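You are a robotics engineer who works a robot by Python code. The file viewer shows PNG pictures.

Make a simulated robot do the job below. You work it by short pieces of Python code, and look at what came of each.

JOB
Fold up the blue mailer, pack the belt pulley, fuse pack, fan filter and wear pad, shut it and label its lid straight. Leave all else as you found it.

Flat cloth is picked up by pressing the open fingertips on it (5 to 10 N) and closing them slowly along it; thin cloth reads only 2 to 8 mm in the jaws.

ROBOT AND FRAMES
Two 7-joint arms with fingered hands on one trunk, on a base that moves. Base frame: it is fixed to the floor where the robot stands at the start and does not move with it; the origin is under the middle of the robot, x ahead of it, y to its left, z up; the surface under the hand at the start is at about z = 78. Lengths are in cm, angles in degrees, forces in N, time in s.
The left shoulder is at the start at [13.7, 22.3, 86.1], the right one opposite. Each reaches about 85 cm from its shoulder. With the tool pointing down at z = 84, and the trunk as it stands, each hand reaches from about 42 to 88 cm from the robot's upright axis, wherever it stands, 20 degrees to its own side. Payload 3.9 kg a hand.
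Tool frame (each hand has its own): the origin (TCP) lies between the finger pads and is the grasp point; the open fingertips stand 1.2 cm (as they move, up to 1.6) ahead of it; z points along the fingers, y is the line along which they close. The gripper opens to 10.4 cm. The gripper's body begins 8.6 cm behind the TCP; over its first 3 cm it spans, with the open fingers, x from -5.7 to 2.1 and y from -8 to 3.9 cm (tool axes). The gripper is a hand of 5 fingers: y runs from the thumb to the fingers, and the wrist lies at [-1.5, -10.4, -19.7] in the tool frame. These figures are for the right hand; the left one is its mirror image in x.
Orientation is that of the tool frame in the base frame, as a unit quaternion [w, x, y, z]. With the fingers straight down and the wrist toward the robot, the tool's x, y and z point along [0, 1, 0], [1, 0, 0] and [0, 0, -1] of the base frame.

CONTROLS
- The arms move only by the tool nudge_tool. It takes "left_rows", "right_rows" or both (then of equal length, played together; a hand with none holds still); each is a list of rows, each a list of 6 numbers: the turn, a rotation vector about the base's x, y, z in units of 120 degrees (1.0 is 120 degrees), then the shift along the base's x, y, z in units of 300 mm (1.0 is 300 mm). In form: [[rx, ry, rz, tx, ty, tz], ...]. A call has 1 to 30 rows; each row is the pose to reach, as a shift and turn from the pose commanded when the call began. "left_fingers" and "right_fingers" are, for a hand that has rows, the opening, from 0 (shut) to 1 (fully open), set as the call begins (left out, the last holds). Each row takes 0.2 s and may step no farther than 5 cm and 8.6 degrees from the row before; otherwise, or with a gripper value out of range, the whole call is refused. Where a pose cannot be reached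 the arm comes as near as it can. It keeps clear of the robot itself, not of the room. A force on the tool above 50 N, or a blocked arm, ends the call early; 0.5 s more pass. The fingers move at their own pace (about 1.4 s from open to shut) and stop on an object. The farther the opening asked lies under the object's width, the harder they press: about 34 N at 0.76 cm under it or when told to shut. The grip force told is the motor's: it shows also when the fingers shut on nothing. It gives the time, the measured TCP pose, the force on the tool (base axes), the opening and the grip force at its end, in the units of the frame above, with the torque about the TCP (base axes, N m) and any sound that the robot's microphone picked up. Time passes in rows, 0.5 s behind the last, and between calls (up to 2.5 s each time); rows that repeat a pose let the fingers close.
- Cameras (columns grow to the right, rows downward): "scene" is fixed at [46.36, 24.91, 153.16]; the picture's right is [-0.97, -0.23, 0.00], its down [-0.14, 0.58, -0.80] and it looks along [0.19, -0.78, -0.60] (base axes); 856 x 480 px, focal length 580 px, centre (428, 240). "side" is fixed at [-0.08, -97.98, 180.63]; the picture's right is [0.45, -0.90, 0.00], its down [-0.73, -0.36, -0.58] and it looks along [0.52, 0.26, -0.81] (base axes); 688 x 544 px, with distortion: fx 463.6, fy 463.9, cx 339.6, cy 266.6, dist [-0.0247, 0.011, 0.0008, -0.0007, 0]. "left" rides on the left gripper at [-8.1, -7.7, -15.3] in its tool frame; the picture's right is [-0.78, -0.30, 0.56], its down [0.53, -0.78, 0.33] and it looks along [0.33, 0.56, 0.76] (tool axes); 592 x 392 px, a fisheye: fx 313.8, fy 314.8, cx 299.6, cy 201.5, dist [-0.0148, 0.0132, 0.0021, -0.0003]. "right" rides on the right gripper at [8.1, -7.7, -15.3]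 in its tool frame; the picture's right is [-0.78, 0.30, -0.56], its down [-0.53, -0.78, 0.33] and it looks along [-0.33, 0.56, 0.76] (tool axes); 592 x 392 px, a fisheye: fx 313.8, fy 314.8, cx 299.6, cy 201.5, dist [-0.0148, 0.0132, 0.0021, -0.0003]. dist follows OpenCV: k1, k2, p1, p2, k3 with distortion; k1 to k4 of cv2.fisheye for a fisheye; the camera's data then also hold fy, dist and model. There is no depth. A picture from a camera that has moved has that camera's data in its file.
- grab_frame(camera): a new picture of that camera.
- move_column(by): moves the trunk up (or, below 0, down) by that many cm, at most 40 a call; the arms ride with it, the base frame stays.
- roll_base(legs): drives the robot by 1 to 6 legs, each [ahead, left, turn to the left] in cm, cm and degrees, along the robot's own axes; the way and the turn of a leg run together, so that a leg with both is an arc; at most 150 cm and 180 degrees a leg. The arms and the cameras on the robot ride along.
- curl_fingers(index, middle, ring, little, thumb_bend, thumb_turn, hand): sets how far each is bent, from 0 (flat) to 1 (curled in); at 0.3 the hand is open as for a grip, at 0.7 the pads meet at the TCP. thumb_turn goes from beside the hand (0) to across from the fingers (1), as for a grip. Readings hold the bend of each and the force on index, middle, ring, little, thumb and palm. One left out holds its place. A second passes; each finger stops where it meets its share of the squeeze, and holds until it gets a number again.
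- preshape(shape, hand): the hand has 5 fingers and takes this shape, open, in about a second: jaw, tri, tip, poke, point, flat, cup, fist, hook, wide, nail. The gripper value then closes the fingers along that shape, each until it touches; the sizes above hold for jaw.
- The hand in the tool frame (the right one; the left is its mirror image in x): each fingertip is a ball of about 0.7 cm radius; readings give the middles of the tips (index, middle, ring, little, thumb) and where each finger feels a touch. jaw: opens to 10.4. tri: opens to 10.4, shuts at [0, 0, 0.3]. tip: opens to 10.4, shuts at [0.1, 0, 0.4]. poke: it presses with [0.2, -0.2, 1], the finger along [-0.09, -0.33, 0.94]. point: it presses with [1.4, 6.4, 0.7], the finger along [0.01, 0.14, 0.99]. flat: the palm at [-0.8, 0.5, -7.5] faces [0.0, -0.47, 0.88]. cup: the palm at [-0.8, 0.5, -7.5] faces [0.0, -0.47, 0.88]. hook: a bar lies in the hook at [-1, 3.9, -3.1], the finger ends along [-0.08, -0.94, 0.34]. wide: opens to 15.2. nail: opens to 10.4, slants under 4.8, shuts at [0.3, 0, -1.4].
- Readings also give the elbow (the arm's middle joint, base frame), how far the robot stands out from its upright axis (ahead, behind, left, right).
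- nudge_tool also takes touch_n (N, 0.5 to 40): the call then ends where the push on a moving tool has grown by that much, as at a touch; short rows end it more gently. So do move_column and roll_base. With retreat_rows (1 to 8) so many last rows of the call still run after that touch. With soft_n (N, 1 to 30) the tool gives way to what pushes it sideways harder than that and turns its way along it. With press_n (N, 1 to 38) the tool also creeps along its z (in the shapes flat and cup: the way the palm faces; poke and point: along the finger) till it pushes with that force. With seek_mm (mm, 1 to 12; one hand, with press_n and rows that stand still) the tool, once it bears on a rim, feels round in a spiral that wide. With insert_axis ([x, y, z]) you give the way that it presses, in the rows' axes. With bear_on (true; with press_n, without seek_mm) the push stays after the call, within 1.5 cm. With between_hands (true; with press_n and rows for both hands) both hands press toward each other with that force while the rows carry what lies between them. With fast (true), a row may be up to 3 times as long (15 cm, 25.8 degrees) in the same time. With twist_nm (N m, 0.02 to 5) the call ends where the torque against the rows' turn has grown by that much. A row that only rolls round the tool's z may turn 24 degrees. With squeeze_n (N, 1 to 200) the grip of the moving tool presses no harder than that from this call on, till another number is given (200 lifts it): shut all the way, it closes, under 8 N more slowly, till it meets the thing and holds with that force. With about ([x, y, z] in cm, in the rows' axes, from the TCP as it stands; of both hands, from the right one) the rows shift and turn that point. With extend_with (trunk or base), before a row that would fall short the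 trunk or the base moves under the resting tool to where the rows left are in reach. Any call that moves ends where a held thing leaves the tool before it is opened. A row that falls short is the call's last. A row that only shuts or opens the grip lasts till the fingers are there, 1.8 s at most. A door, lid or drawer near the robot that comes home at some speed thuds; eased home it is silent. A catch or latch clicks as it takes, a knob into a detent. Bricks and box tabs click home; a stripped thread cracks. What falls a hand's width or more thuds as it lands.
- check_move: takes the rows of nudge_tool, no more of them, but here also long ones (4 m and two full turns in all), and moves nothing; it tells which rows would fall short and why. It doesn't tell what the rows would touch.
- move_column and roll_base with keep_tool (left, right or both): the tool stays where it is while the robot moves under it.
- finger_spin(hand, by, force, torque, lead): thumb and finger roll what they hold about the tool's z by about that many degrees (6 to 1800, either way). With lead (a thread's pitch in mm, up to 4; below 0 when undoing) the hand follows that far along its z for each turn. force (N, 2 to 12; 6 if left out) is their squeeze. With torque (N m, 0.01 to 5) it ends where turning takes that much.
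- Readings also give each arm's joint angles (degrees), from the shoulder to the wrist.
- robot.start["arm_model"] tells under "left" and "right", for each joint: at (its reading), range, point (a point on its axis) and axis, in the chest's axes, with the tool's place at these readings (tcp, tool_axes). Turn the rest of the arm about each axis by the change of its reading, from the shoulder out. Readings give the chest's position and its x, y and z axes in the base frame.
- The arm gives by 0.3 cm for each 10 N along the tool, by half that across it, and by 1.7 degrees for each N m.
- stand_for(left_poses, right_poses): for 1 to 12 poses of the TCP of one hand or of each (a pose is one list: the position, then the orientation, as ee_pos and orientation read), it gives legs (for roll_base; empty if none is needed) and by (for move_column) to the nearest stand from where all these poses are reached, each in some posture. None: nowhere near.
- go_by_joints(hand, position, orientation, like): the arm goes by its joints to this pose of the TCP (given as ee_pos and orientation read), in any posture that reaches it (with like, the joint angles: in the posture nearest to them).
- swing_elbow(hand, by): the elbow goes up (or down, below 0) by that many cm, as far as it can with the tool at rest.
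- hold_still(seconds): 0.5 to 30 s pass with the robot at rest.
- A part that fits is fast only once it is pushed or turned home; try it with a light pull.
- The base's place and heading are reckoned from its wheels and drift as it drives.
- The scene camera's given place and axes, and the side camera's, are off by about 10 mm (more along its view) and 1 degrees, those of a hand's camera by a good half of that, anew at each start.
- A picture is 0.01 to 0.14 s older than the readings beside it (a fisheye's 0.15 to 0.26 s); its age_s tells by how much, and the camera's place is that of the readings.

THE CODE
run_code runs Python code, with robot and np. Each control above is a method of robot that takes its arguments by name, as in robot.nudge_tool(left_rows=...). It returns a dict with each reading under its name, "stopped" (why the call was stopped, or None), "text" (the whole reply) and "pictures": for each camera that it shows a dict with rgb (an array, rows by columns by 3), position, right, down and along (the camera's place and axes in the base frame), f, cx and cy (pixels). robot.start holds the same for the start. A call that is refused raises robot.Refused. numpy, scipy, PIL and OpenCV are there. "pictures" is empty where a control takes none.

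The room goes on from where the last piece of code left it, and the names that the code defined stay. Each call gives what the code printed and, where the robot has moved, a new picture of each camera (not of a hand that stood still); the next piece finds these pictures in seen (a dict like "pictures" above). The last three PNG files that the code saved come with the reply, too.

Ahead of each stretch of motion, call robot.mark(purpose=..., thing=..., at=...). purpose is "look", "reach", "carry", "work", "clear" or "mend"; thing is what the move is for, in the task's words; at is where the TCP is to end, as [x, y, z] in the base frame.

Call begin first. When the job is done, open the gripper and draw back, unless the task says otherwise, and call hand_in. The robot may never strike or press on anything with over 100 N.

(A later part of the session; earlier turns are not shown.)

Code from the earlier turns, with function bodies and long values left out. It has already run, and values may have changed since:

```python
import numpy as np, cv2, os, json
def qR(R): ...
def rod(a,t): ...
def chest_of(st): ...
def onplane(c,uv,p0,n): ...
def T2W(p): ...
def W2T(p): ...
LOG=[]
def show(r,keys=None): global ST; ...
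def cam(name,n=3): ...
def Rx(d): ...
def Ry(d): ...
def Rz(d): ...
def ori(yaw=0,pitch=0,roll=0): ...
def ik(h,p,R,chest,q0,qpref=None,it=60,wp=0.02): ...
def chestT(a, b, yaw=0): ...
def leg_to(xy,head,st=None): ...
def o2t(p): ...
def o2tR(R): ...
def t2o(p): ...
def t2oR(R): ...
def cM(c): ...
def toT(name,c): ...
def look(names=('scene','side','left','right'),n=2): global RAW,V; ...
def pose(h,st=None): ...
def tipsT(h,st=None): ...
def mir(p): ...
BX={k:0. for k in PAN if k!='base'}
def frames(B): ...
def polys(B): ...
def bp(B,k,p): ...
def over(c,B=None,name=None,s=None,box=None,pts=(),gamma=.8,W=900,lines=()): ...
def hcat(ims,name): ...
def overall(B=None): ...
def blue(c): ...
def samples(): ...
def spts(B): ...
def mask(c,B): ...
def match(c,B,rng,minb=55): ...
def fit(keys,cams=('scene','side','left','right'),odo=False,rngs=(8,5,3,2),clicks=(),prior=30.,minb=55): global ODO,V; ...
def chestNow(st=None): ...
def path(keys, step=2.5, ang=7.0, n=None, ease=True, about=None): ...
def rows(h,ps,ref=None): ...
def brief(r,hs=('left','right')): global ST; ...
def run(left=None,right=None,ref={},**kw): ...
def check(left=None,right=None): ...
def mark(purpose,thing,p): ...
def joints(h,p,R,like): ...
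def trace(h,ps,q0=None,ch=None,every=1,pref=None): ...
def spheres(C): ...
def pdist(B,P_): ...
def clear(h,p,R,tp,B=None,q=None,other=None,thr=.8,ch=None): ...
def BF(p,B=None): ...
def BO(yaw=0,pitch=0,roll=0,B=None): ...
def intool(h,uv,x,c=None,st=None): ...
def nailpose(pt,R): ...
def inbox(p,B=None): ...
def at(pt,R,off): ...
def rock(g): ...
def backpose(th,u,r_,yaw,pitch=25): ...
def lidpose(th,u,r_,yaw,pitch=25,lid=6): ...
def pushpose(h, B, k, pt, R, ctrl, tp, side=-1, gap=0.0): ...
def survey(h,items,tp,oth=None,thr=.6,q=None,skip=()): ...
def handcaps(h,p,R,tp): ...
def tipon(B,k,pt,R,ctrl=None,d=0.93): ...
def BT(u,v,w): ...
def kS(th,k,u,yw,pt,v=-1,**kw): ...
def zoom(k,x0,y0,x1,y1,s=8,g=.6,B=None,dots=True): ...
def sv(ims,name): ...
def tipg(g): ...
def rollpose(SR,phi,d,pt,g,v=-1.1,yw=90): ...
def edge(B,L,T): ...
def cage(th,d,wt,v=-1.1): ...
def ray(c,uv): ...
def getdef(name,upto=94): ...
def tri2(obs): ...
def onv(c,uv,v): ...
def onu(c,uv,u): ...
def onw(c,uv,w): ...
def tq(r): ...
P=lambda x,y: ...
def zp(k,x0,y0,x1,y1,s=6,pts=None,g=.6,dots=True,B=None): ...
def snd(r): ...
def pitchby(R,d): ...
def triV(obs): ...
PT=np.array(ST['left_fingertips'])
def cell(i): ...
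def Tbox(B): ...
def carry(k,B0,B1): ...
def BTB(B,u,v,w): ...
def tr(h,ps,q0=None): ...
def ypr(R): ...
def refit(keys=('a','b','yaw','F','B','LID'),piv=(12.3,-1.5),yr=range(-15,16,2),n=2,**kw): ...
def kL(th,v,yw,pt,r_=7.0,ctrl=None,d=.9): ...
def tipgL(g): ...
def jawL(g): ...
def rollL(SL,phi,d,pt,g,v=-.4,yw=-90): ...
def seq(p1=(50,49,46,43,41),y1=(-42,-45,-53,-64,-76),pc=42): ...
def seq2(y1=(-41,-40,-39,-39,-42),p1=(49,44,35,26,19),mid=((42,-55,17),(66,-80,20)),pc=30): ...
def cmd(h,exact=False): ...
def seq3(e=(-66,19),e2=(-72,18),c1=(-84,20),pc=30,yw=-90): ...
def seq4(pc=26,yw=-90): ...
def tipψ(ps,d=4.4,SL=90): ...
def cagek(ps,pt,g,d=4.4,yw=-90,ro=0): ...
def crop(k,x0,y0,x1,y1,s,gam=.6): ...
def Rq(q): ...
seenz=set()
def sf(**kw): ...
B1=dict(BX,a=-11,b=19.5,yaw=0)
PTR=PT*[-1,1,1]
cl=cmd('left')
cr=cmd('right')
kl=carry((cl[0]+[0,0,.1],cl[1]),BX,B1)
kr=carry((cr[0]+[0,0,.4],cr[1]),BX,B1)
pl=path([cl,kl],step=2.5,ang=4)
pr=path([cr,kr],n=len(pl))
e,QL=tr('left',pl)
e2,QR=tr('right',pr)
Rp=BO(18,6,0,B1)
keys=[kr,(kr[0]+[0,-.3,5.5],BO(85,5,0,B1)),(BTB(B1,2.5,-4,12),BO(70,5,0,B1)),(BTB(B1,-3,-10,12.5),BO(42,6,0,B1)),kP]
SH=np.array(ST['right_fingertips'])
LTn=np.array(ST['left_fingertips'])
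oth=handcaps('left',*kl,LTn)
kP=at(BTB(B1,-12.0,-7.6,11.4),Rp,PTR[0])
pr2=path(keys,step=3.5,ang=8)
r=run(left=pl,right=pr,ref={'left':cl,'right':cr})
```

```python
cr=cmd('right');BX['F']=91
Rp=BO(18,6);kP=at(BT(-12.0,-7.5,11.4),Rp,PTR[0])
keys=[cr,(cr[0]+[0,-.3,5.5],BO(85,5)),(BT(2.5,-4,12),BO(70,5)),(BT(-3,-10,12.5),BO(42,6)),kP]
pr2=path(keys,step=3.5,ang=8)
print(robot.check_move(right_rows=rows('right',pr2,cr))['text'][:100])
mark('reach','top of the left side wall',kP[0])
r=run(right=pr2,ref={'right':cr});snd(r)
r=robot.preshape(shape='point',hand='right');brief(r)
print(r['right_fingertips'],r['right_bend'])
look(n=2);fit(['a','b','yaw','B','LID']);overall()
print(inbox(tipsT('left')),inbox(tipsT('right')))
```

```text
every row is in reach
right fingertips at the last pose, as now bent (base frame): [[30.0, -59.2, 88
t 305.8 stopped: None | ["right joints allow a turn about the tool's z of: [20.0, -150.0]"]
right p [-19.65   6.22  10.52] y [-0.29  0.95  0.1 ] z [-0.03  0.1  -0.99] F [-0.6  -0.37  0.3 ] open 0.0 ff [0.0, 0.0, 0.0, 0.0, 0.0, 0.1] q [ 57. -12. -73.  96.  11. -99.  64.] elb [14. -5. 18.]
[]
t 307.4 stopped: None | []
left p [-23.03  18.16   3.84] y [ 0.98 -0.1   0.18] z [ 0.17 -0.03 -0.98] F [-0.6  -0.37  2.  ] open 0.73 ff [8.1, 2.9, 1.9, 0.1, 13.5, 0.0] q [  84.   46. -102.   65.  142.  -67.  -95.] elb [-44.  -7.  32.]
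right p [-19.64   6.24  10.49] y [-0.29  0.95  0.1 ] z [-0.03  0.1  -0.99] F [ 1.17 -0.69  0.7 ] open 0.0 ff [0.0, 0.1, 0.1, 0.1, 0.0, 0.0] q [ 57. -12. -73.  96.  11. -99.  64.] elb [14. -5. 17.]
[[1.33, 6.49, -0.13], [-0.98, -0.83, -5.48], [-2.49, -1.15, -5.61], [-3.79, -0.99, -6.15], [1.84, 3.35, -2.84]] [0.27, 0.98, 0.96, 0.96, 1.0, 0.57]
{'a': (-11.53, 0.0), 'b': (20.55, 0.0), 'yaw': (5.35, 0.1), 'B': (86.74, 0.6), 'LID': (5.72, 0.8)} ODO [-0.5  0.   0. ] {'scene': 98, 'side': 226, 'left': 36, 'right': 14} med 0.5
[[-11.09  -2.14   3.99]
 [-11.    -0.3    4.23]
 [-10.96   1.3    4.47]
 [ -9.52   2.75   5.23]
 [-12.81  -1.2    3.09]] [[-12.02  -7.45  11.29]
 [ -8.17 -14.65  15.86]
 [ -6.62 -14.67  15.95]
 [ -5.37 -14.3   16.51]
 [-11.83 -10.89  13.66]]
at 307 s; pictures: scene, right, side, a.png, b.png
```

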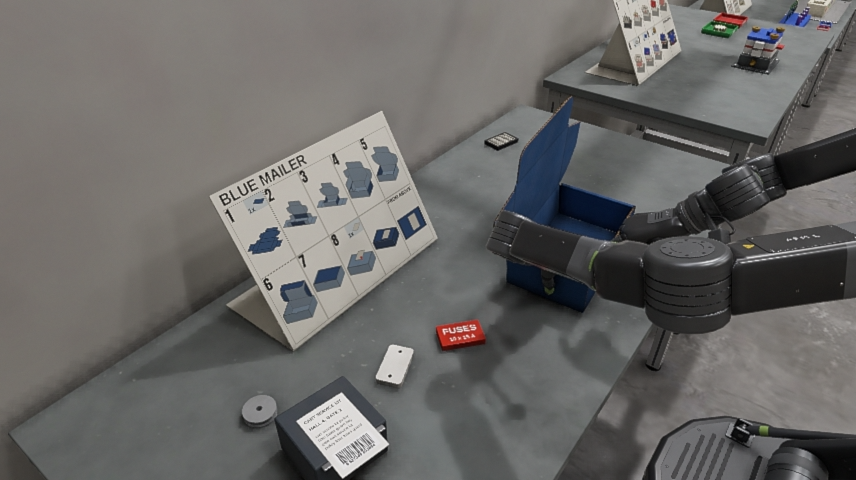

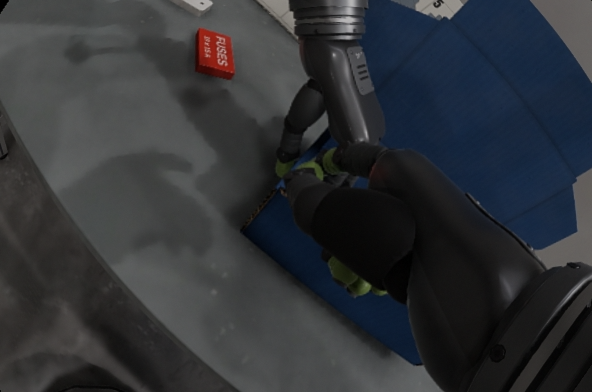

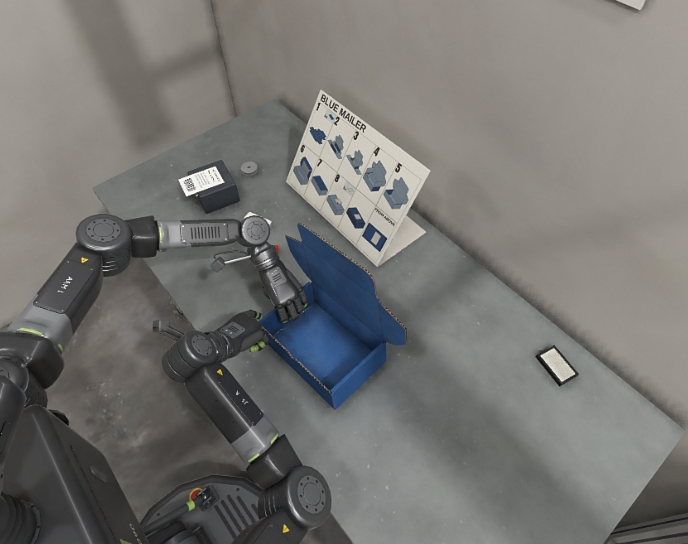

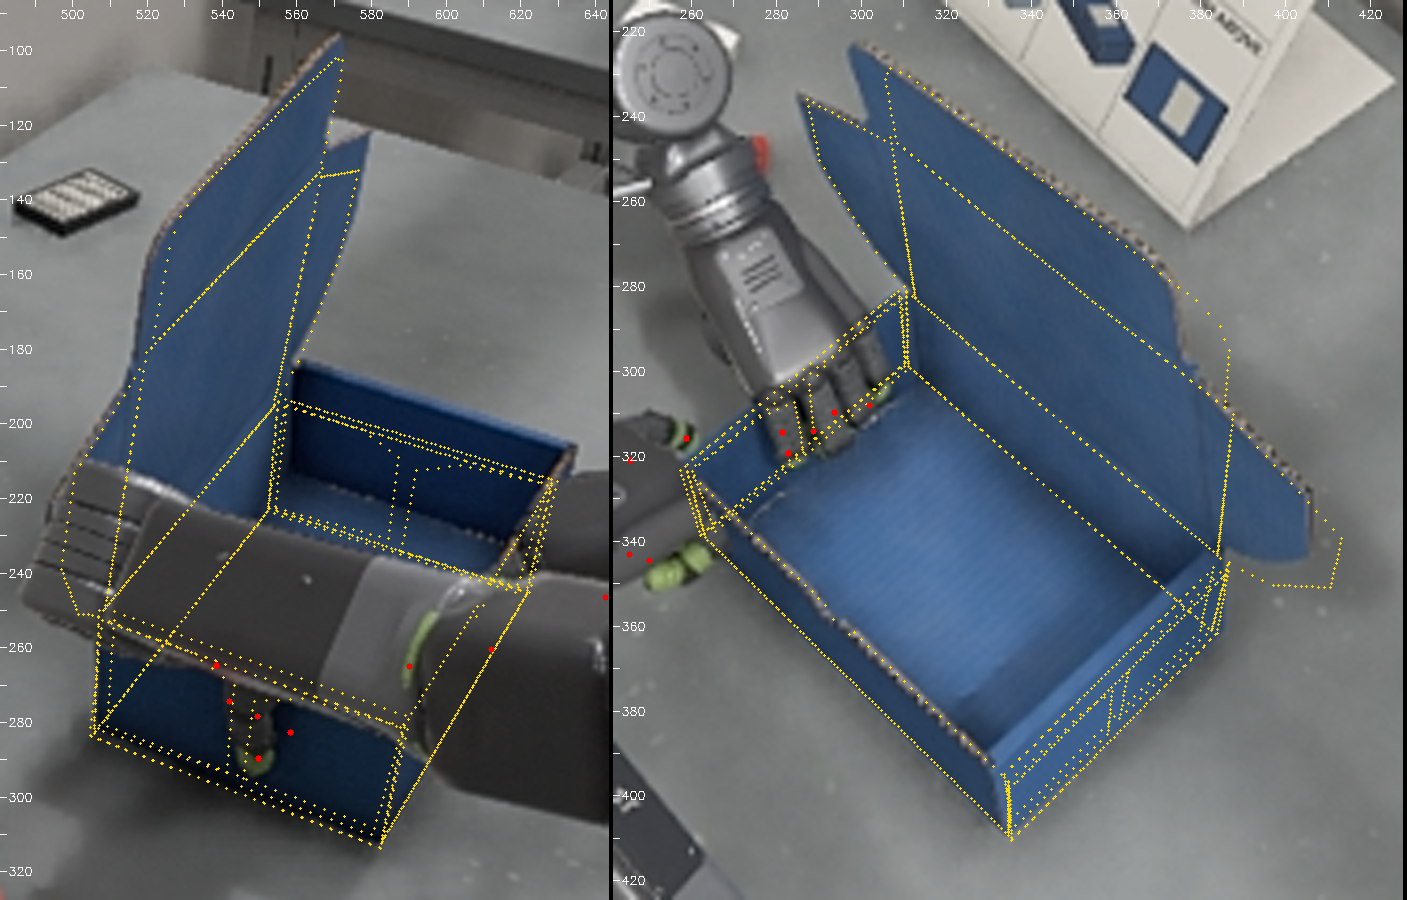

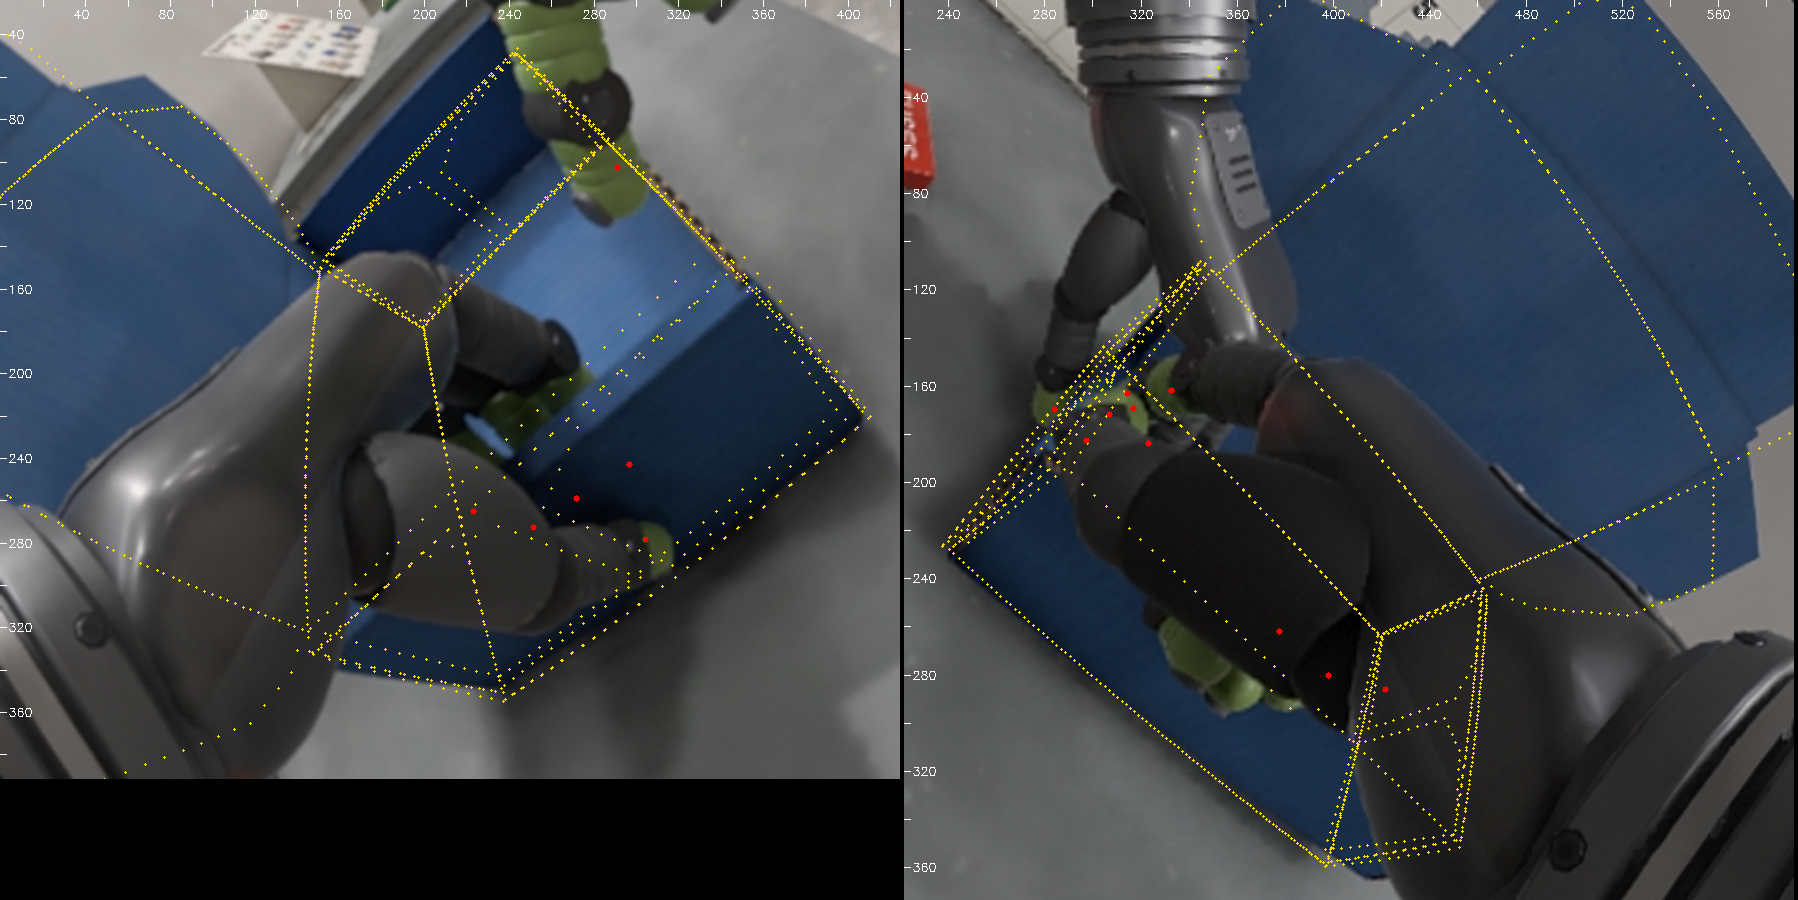

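```python
BX.update(roll=-5,w=1.1,B=84,LID=10,yaw=3)
fit(['a','b','yaw','B','LID','roll','w'],rngs=(10,6,4,3,2));overall()
def inb3(p):
    R,t=frames(BX)['base'];return (np.asarray(p)-t)@R+[0,0,.15]
print(inb3(tipsT('left')).round(2),inb3(tipsT('right')).round(2))
print([bp(BX,'base',(u,v)).round(2) for u in(-12.55,12.55) for v in(-8,8)])
```

```text
{'a': (-10.84, 0.0), 'b': (20.33, 0.0), 'yaw': (3.61, 0.1), 'B': (85.19, 0.4), 'LID': (8.69, 0.6), 'roll': (-6.8, 0.2), 'w': (1.21, 0.0)} ODO [-0.5  0.   0. ] {'scene': 161, 'side': 267, 'left': 92, 'right': 61} med 0.36
[[-11.31  -2.21   4.15]
 [-11.25  -0.37   4.38]
 [-11.22   1.22   4.62]
 [ -9.75   2.72   5.21]
 [-13.14  -1.32   3.46]] [[-11.2   -7.55  11.49]
 [ -6.62 -14.63  15.54]
 [ -5.07 -14.6   15.46]
 [ -3.78 -14.2   15.86]
 [-10.63 -10.98  13.8 ]]
[array([-22.77,  11.56,  -0.13]), array([-23.78,  27.53,  -0.13]), array([ 2.1 , 13.13,  2.84]), array([ 1.1 , 29.1 ,  2.84])]
at 307 s; pictures: a.png, b.png
```

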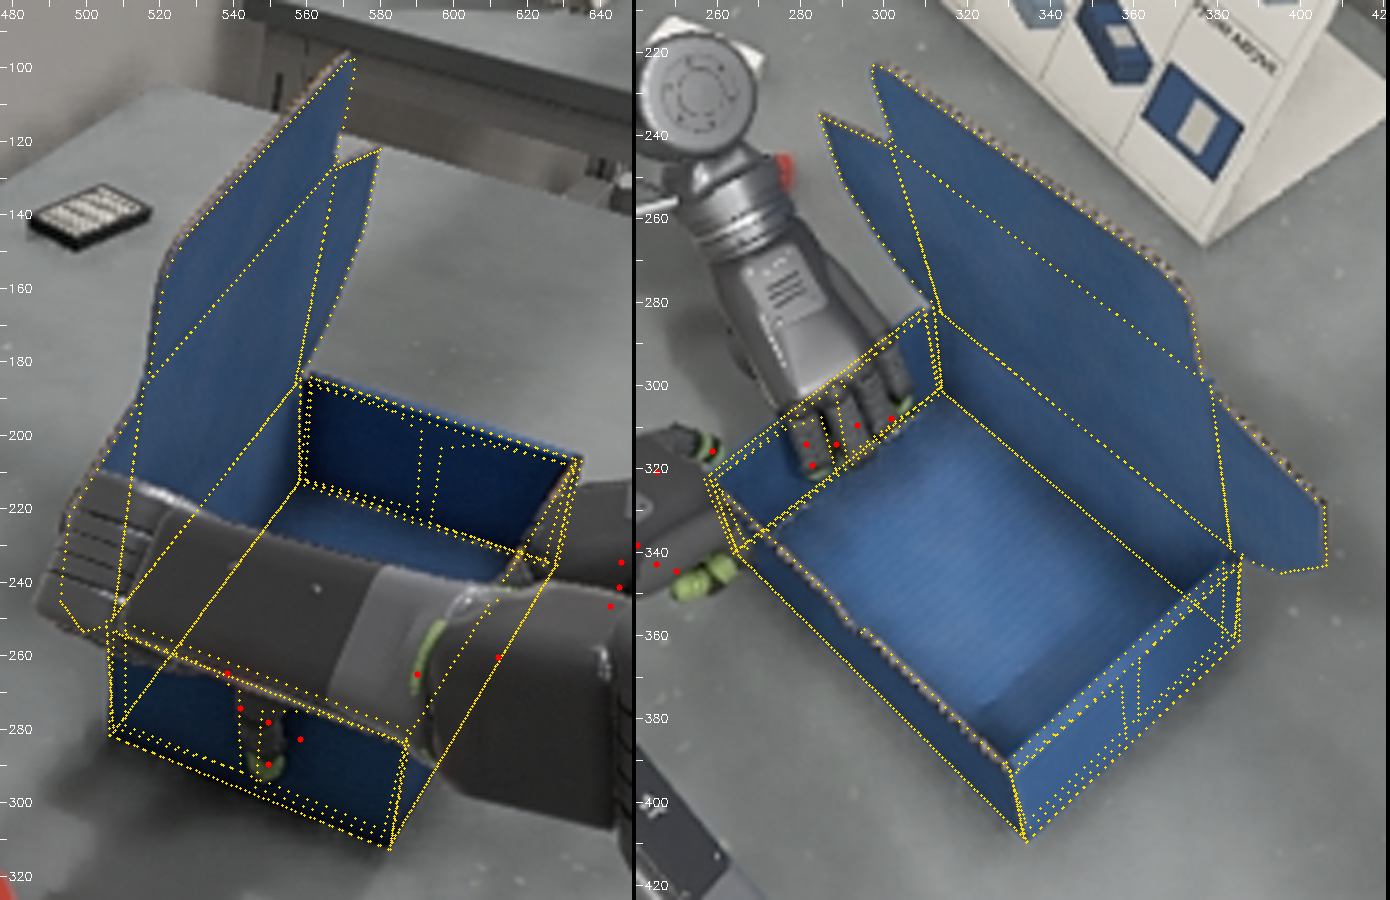

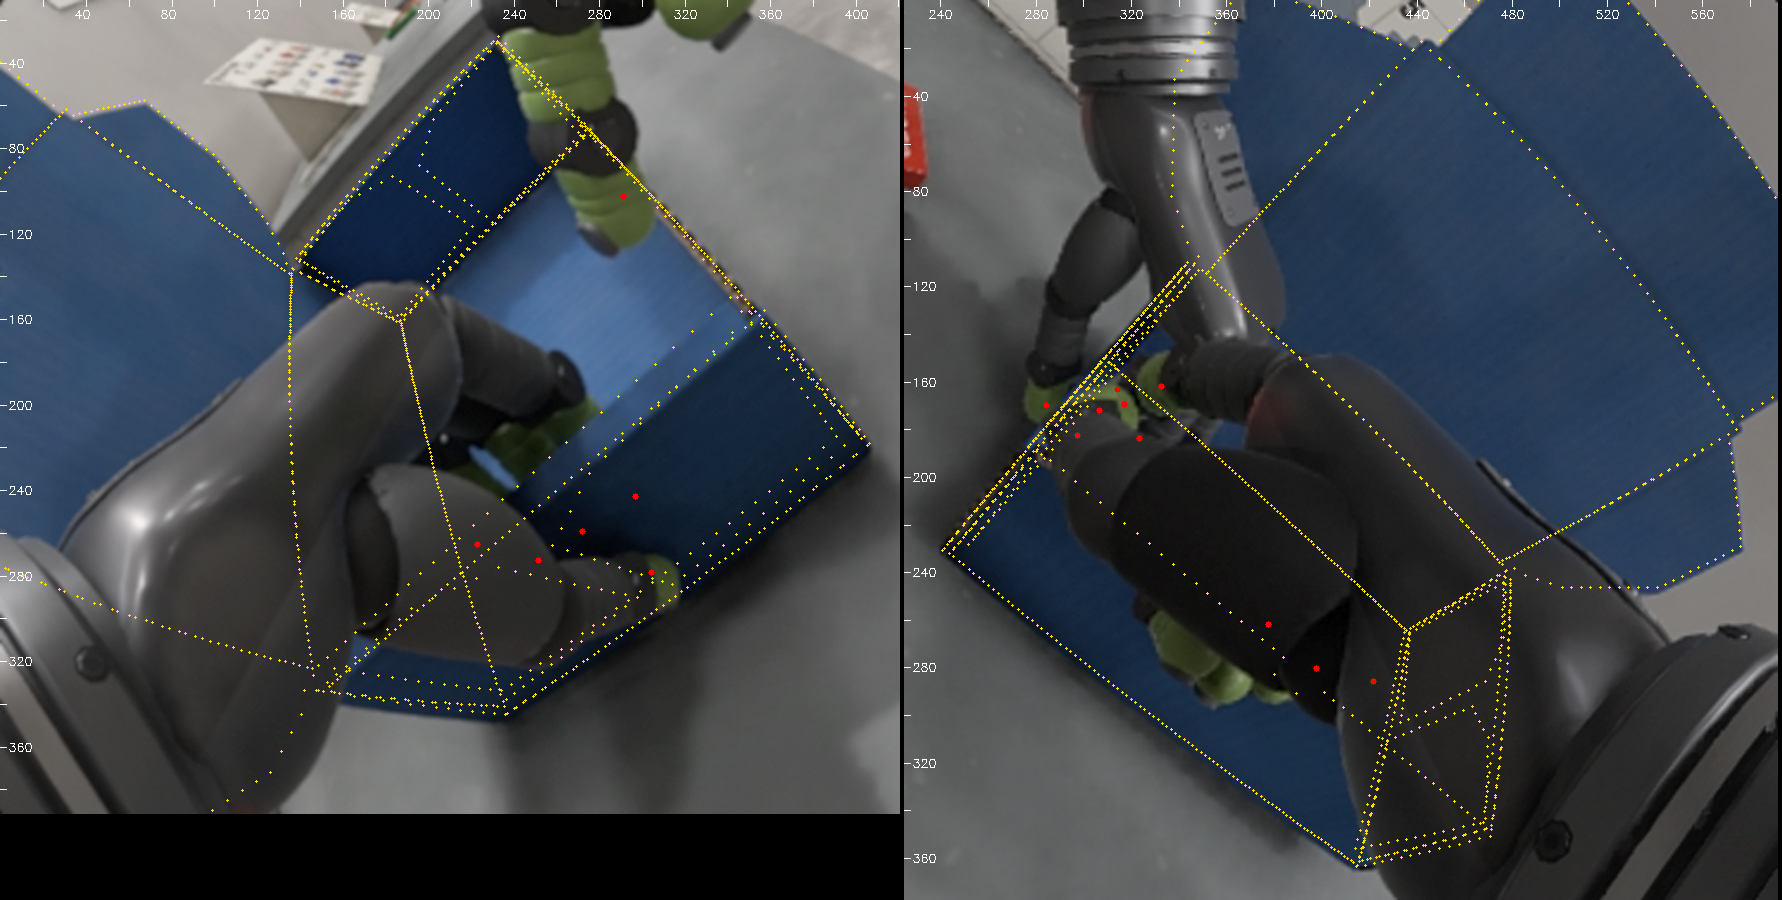

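```python
cl=cmd('left');p,R=cl;LTn=np.array(ST['left_fingertips']);print(LTn,ypr(R),p)
c=np.array([0,-.1,.1]);ctr=p+R@c
Rn=ori(-97.5,-4,0);k=(ctr+[0.05,0,-.05]-Rn@c,Rn)
ps=path([cl,k],n=5,about=c,ease=False)
Bf=dict(BX,roll=0,w=0,a=-10.86,b=19.6,yaw=1)
oth=handcaps('right',*pose('right'),np.array(ST['right_fingertips']))
survey('left',[('k',k,Bf)],LTn,oth,thr=1.0,skip=('SL','IL','EFL','EBL'))
print(robot.check_move(left_rows=rows('left',ps,cl))['text'][:60])
```

```text
[[-0.71  0.74 -0.02]
 [ 1.11  0.52 -0.31]
 [ 2.68  0.3  -0.61]
 [ 4.38  1.55 -1.17]
 [-0.11 -1.25  0.54]] [-95.7  10.1  -0.5] [-23.03  18.16   3.84]
k [ 85.  44. -98.  72. 122. -66. -80.] 0.0 elb [-44.  -6.  32.] wr [-32.  21.  24.] {'th/TL': 0.5}
every row is in reach
left fingertips at the last pose, as n
at 307 s; pictures: scene, side
```

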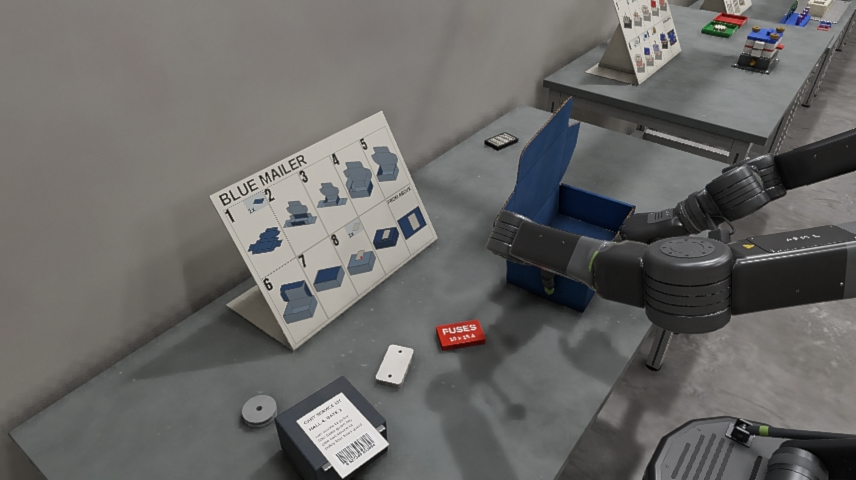

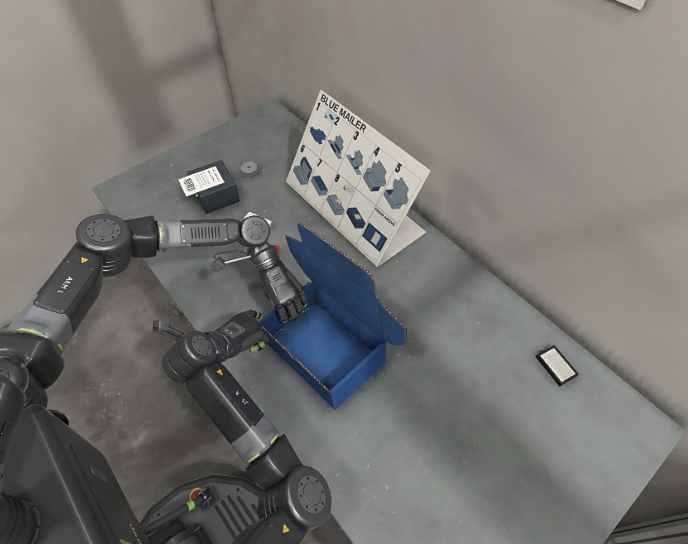

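```python
mark('work','left side wall of the blue mailer',k[0])
r=run(left=ps,ref={'left':cl},squeeze_n=12);snd(r)
BX.update(Bf)
look(n=2);fit(['a','b','yaw','B','LID','roll','w'],rngs=(10,6,4,3,2));overall()
print(inb3(tipsT('left')).round(2),inb3(tipsT('right')).round(2))
```

```text
t 308.9 stopped: None | ["left joints allow a turn about the tool's z of: [110.0, -40.0]"]
left p [-22.95  18.12   3.83] y [ 0.99 -0.13 -0.08] z [-0.07  0.02 -1.  ] F [ 0.01 -0.54  3.8 ] open 0.78 ff [6.0, 3.1, 3.0, 0.0, 12.1, 0.0] q [  91.   44. -108.   72.  129.  -62.  -83.] elb [-43.  -5.  34.]
[]
{'a': (-11.66, 0.0), 'b': (21.02, 0.0), 'yaw': (7.62, 0.1), 'B': (85.58, 0.4), 'LID': (8.19, 0.5), 'roll': (0.27, 0.1), 'w': (-0.34, 0.0)} ODO [-0.5  0.   0. ] {'scene': 154, 'side': 274, 'left': 106, 'right': 87} med 0.33
[[-11.3   -2.3    4.18]
 [-11.12  -0.59   4.49]
 [-11.1    1.04   5.12]
 [ -8.88   2.41   5.2 ]
 [-13.28  -1.15   3.64]] [[-12.34  -7.56  11.4 ]
 [ -8.77 -14.64  16.41]
 [ -7.18 -14.7   16.94]
 [ -6.07 -14.61  17.36]
 [-12.17 -11.06  13.75]]
at 309 s; pictures: scene, right, left, side, a.png, b.png
```

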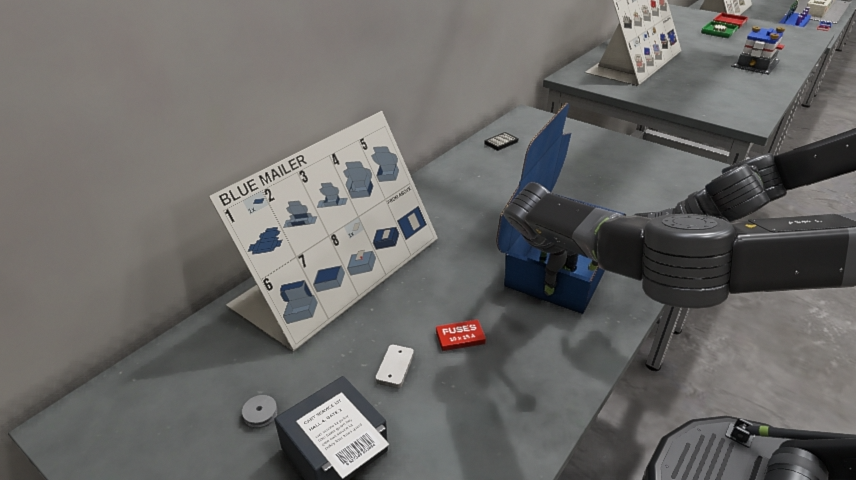

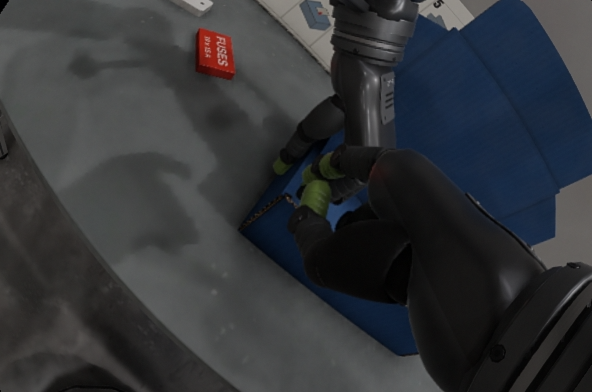

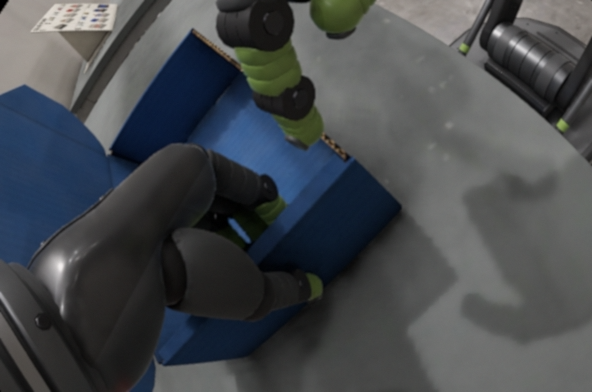

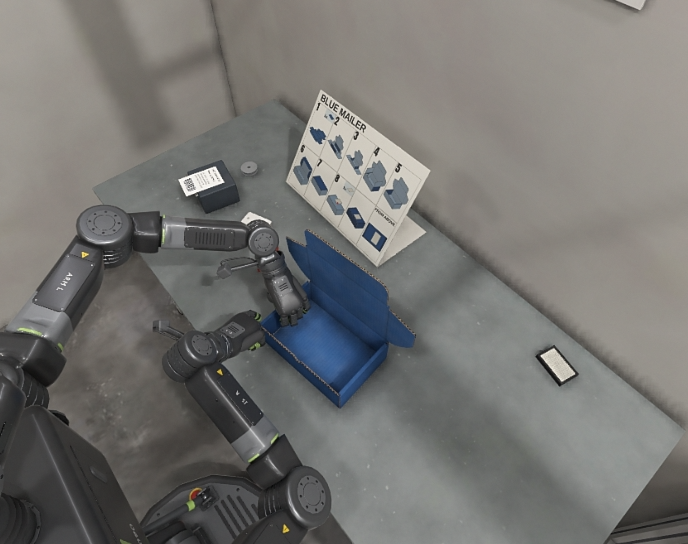

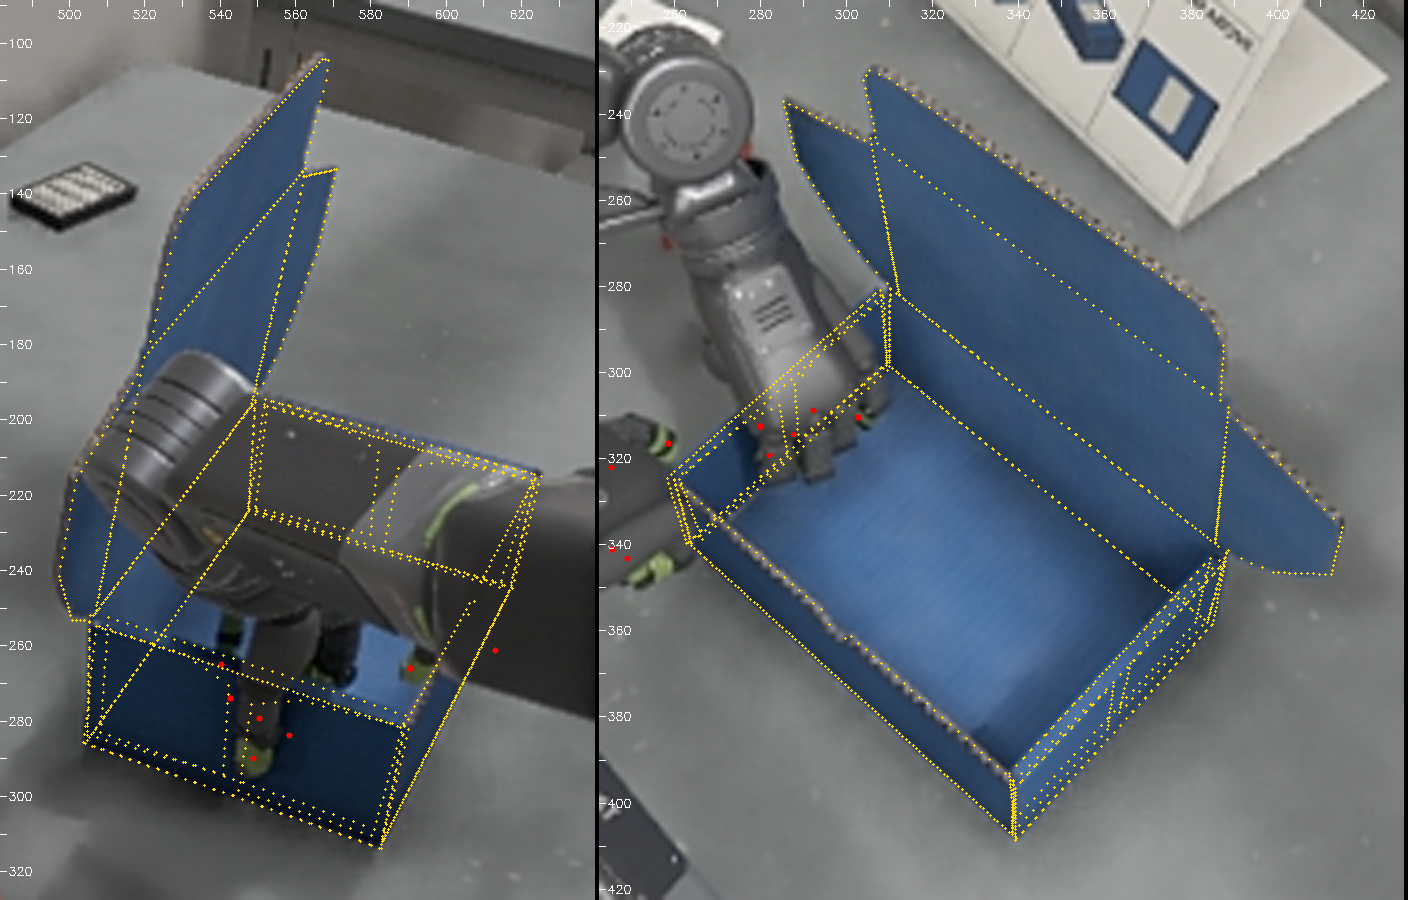

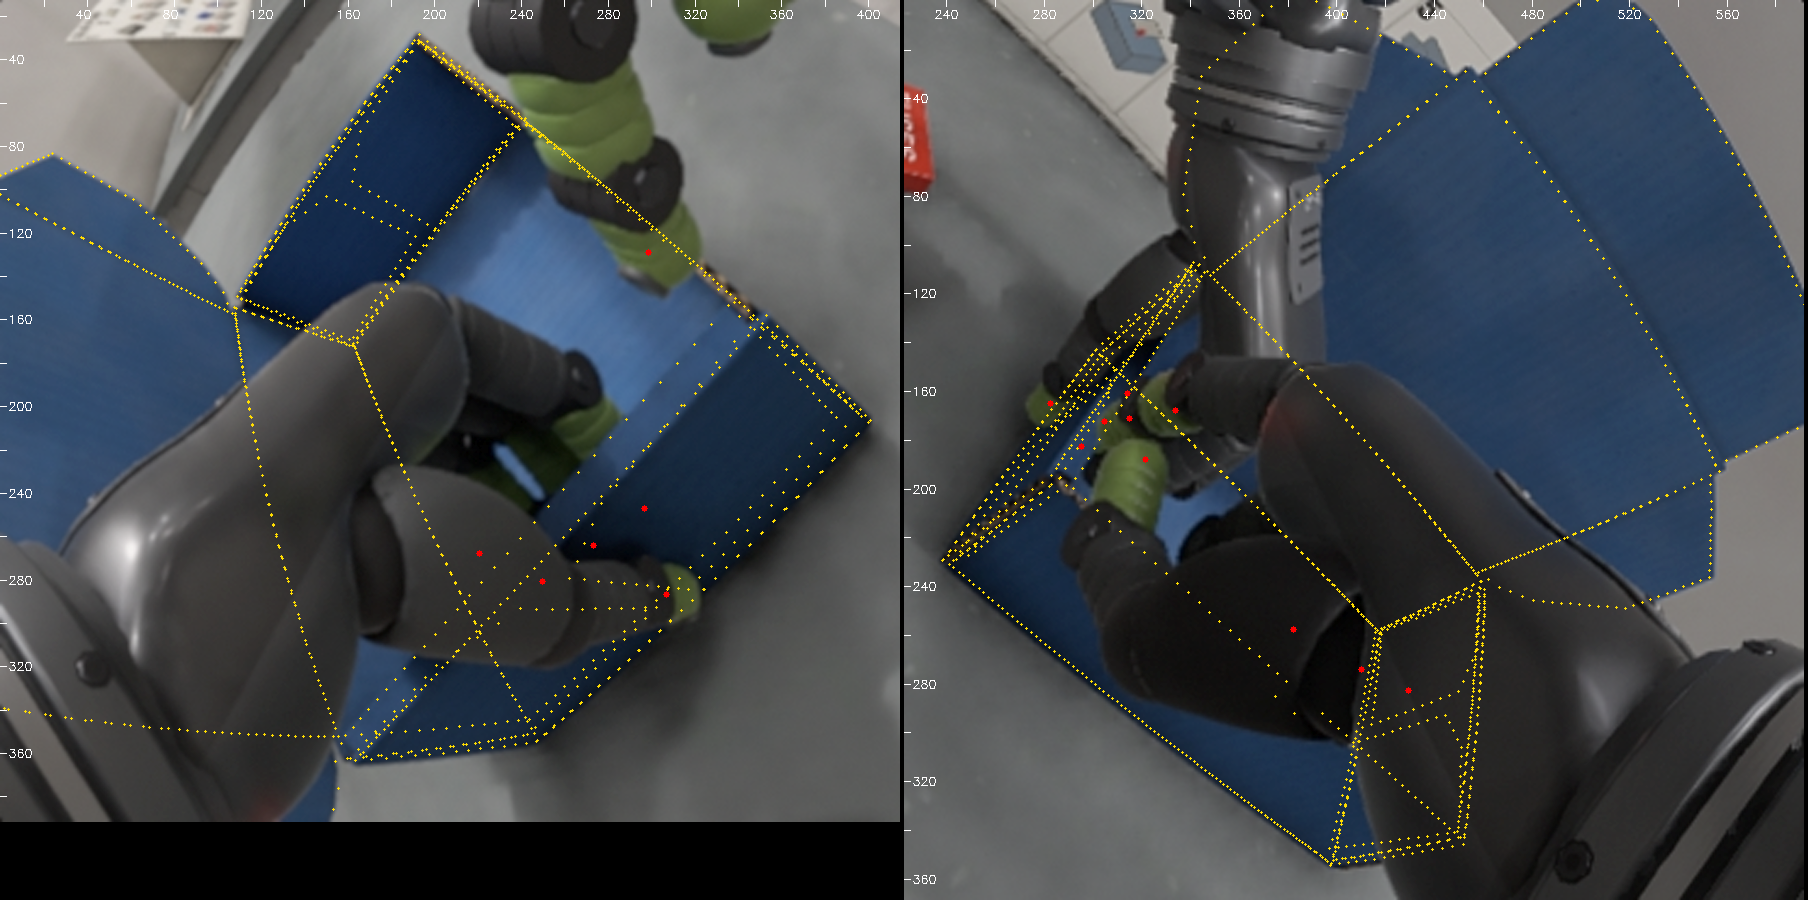

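```python
PTR=np.array(ST['right_fingertips']);cr=cmd('right');R=cr[1]
BX['w']=-.3;BX['roll']=0
ka=at(BT(-12.05,-6.6,10.0),R,PTR[0]);kb=at(BT(-12.02,-6.4,8.95),R,PTR[0])
pr=path([cr,ka,kb],n=4,ease=False)
mark('work','top of the left side wall',kb[0]-[0,0,.6])
r=run(right=pr,ref={'right':cr},touch_n=8);snd(r)
print(inb3(tipsT('right'))[0],r.get('right_touch'))
r=robot.nudge_tool(right_rows=[[0.,0,0,0,0,0]]*7,press_n=24,insert_axis=[0,0,-1]);brief(r);snd(r)
print(inb3(tipsT('right'))[0],r.get('right_touch'))
look(n=2);sv([zp('left',200,100,420,320,4,dots=False),zp('side',240,280,330,360,9,dots=False)],'d1.png')
```

```text
t 311.2 stopped: None | ["right joints allow a turn about the tool's z of: [30.0, -140.0]"]
right p [-19.5    7.42   8.46] y [-0.29  0.95  0.1 ] z [-0.03  0.1  -0.99] F [-0.56 -1.22 -0.4 ] open 9.62 ff [0.0, 0.0, 0.1, 0.1, 0.1, 0.0] q [ 61. -10. -79.  94.  16. -94.  70.] elb [15. -3. 19.]
[]
[-11.99  -6.42   9.4 ] None
t 312.8 stopped: None | ["right joints allow a turn about the tool's z of: [30.0, -140.0]", 'heard: click, click']
left p [-23.06  18.19   3.6 ] y [ 0.99 -0.13 -0.08] z [-0.08  0.02 -1.  ] F [-1.37  4.2   0.4 ] open 0.85 ff [4.2, 3.8, 2.9, 0.0, 11.9, 0.0] q [  91.   44. -108.   72.  129.  -62.  -84.] elb [-43.  -5.  34.]
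right p [-19.85   7.36   7.39] y [-0.3   0.94  0.15] z [-0.06  0.14 -0.99] F [ 2.99 -5.68 20.2 ] open 0.0 ff [19.6, 0.0, 0.1, 0.1, 0.0, 0.0] q [ 60.  -9. -81.  94.  12. -91.  71.] elb [15. -4. 19.]
['heard: click, click']
[-12.36  -6.3    8.96] [[1.22, 6.89, 0.29], None, None, None, None]
at 313 s; pictures: scene, right, side, d1.png
```

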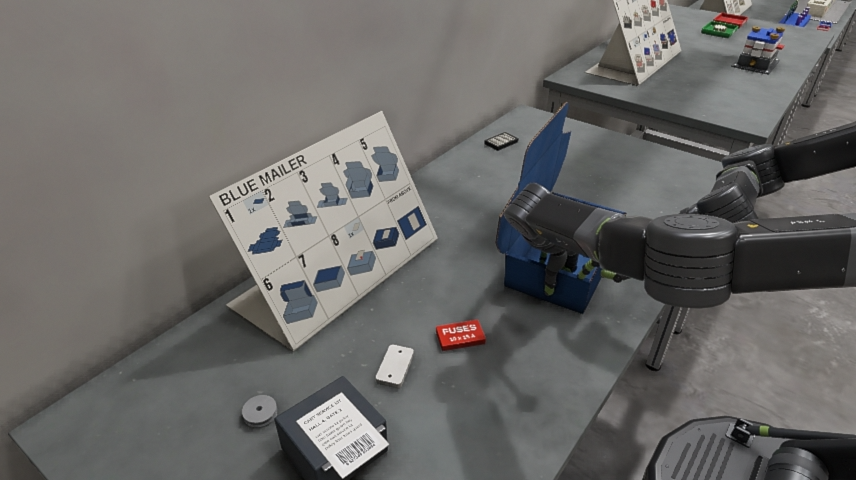

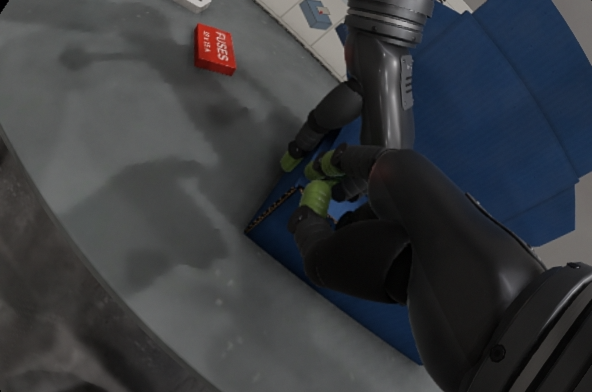

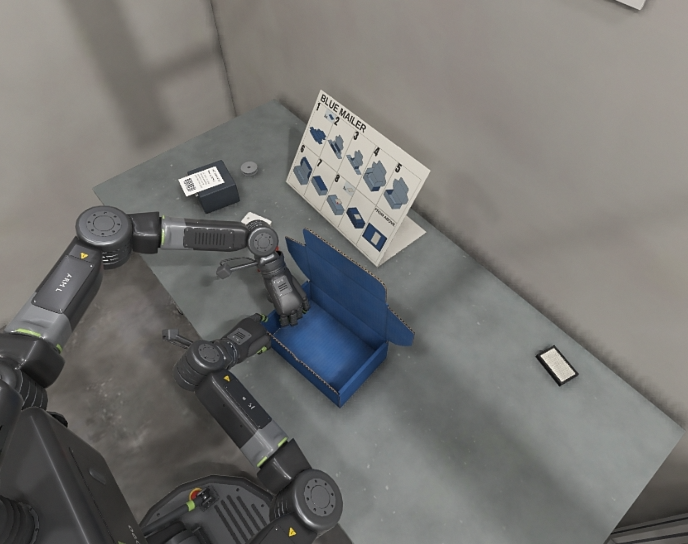

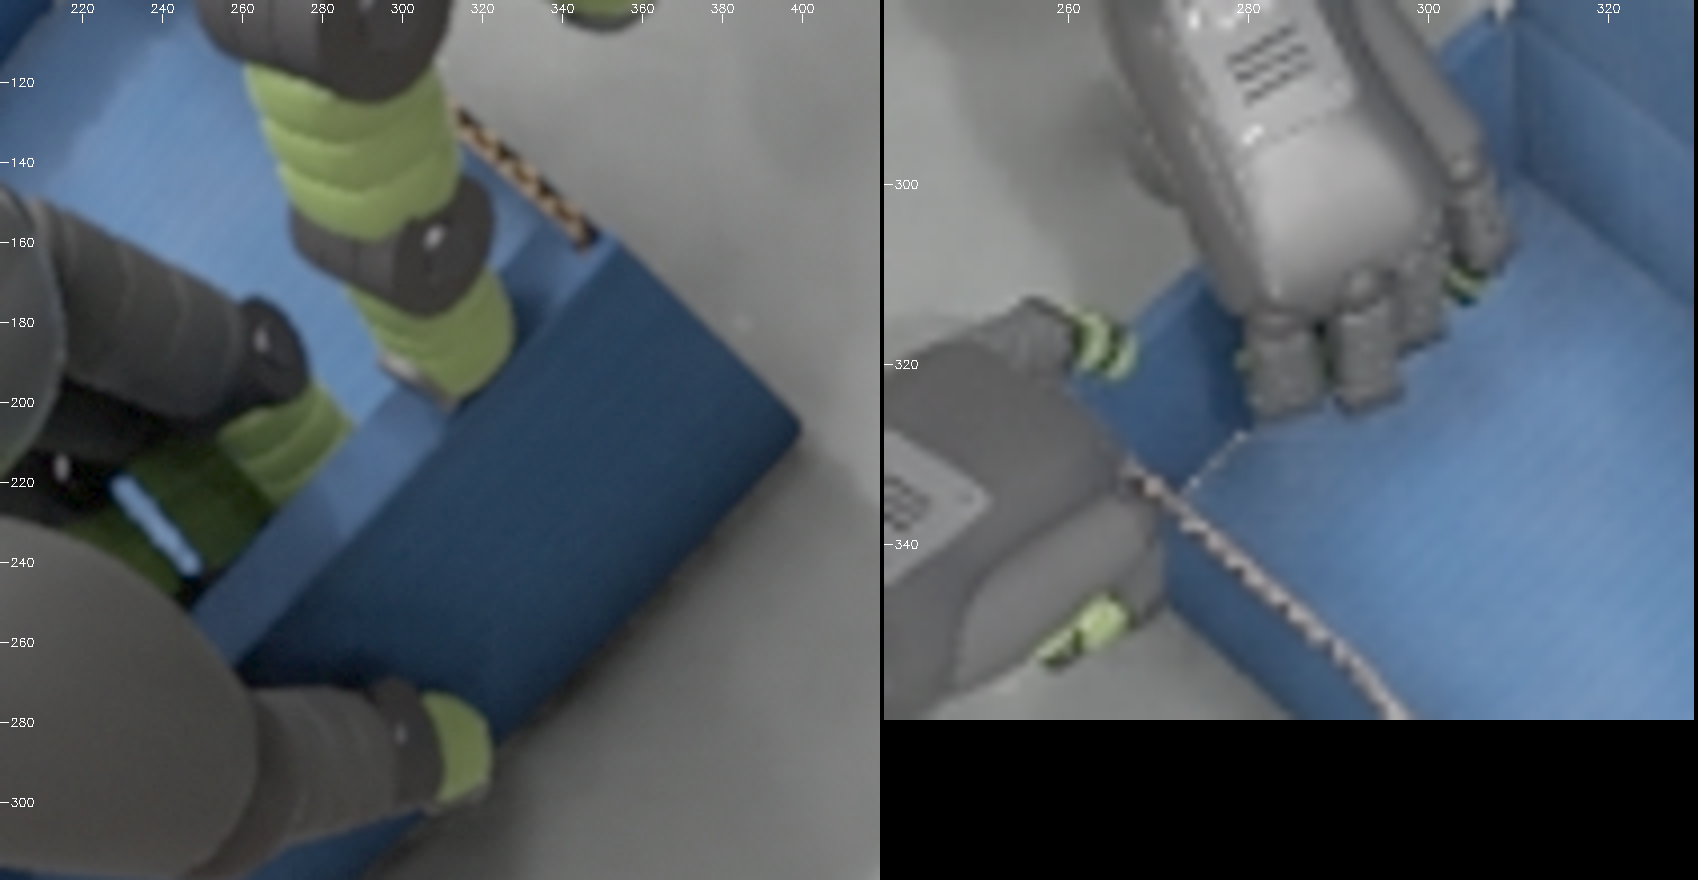

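```python
look(('scene','side'),6)
print(getdef('rect'));print(getdef('onz'));print(getdef('tipg'));print(getdef('tipgL'));print(getdef('jawL'))
sv([zp('side',525,335,590,395,12,dots=False,g=1),zp('scene',475,122,530,160,14,dots=False,g=1)],'d1.png')
sv([zp('side',170,150,290,280,7,dots=False,g=.8),zp('scene',230,310,500,480,4,dots=False,g=.8)],'d2.png')
```

```text
(7, "def rect(c,O,ex,ey,u0,u1,v0,v1,s=20,grid=1,name=None,gain=1,lab=2):\n    # picture right = ex (u), picture up = ey (v)\n    W=int((u1-u0)*s);H=int((v1-v0)*s)\n    us=u0+(np.arange(W)+.5)/s;vs=v1-(np.arange(H)+.5)/s\n    V,U=np.meshgrid(vs,us,indexing='ij')\n    Pw=np.asarray(O)+U.ravel()[:,None]*np.asarray(ex)+V.ravel()[:,None]*np.asarray(ey)\n    uv=proj(c,Pw).astype(np.float32)\n    im=cv2.remap(c['rgb'],uv[:,0].reshape(H,W),uv[:,1].reshape(H,W),cv2.INTER_CUBIC)\n    im=np.clip(im*float(gain),0,255).astype(np.uint8)\n    if grid:\n        for u in np.arange(np.ceil(u0/grid)*grid,u1,grid):\n            for v_ in np.arange(np.ceil(v0/grid)*grid,v1,grid):\n                big=(round(u)%5==0 and round(v_)%5==0 and abs(u-round(u))<1e-6 and abs(v_-round(v_))<1e-6)\n                cv2.circle(im,(int((u-u0)*s),int((v1-v_)*s)),2 if big else 0,(255,255,0),-1)\n        for u in range(int(np.ceil(u0/lab))*lab,int(u1)+1,lab): cv2.putText(im,str(u),(int((u-u0)*s)-8,12),0,0.4,(255,255,0),1)\n        for v_ in range(int(np.ceil(v0/lab))*lab,int(v1)+1,lab): cv2.putText(im,str(v_),(2,int((v1-v_)*s)+4),0,0.4,(255,255,0),1)\n    if name: Image.fromarray(im).save(name)\n    return im")
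(2, "def onz(c,uv,z):\n    D=ray(c,uv);t=(z-c['position'][2])/D[:,2]\n    return c['position']+D*t[:,None]")
(81, 'def tipg(g): return np.array([-1.1,0.7+5.2*g,0.4])')
None
None
at 313 s; pictures: d1.png, d2.png
```

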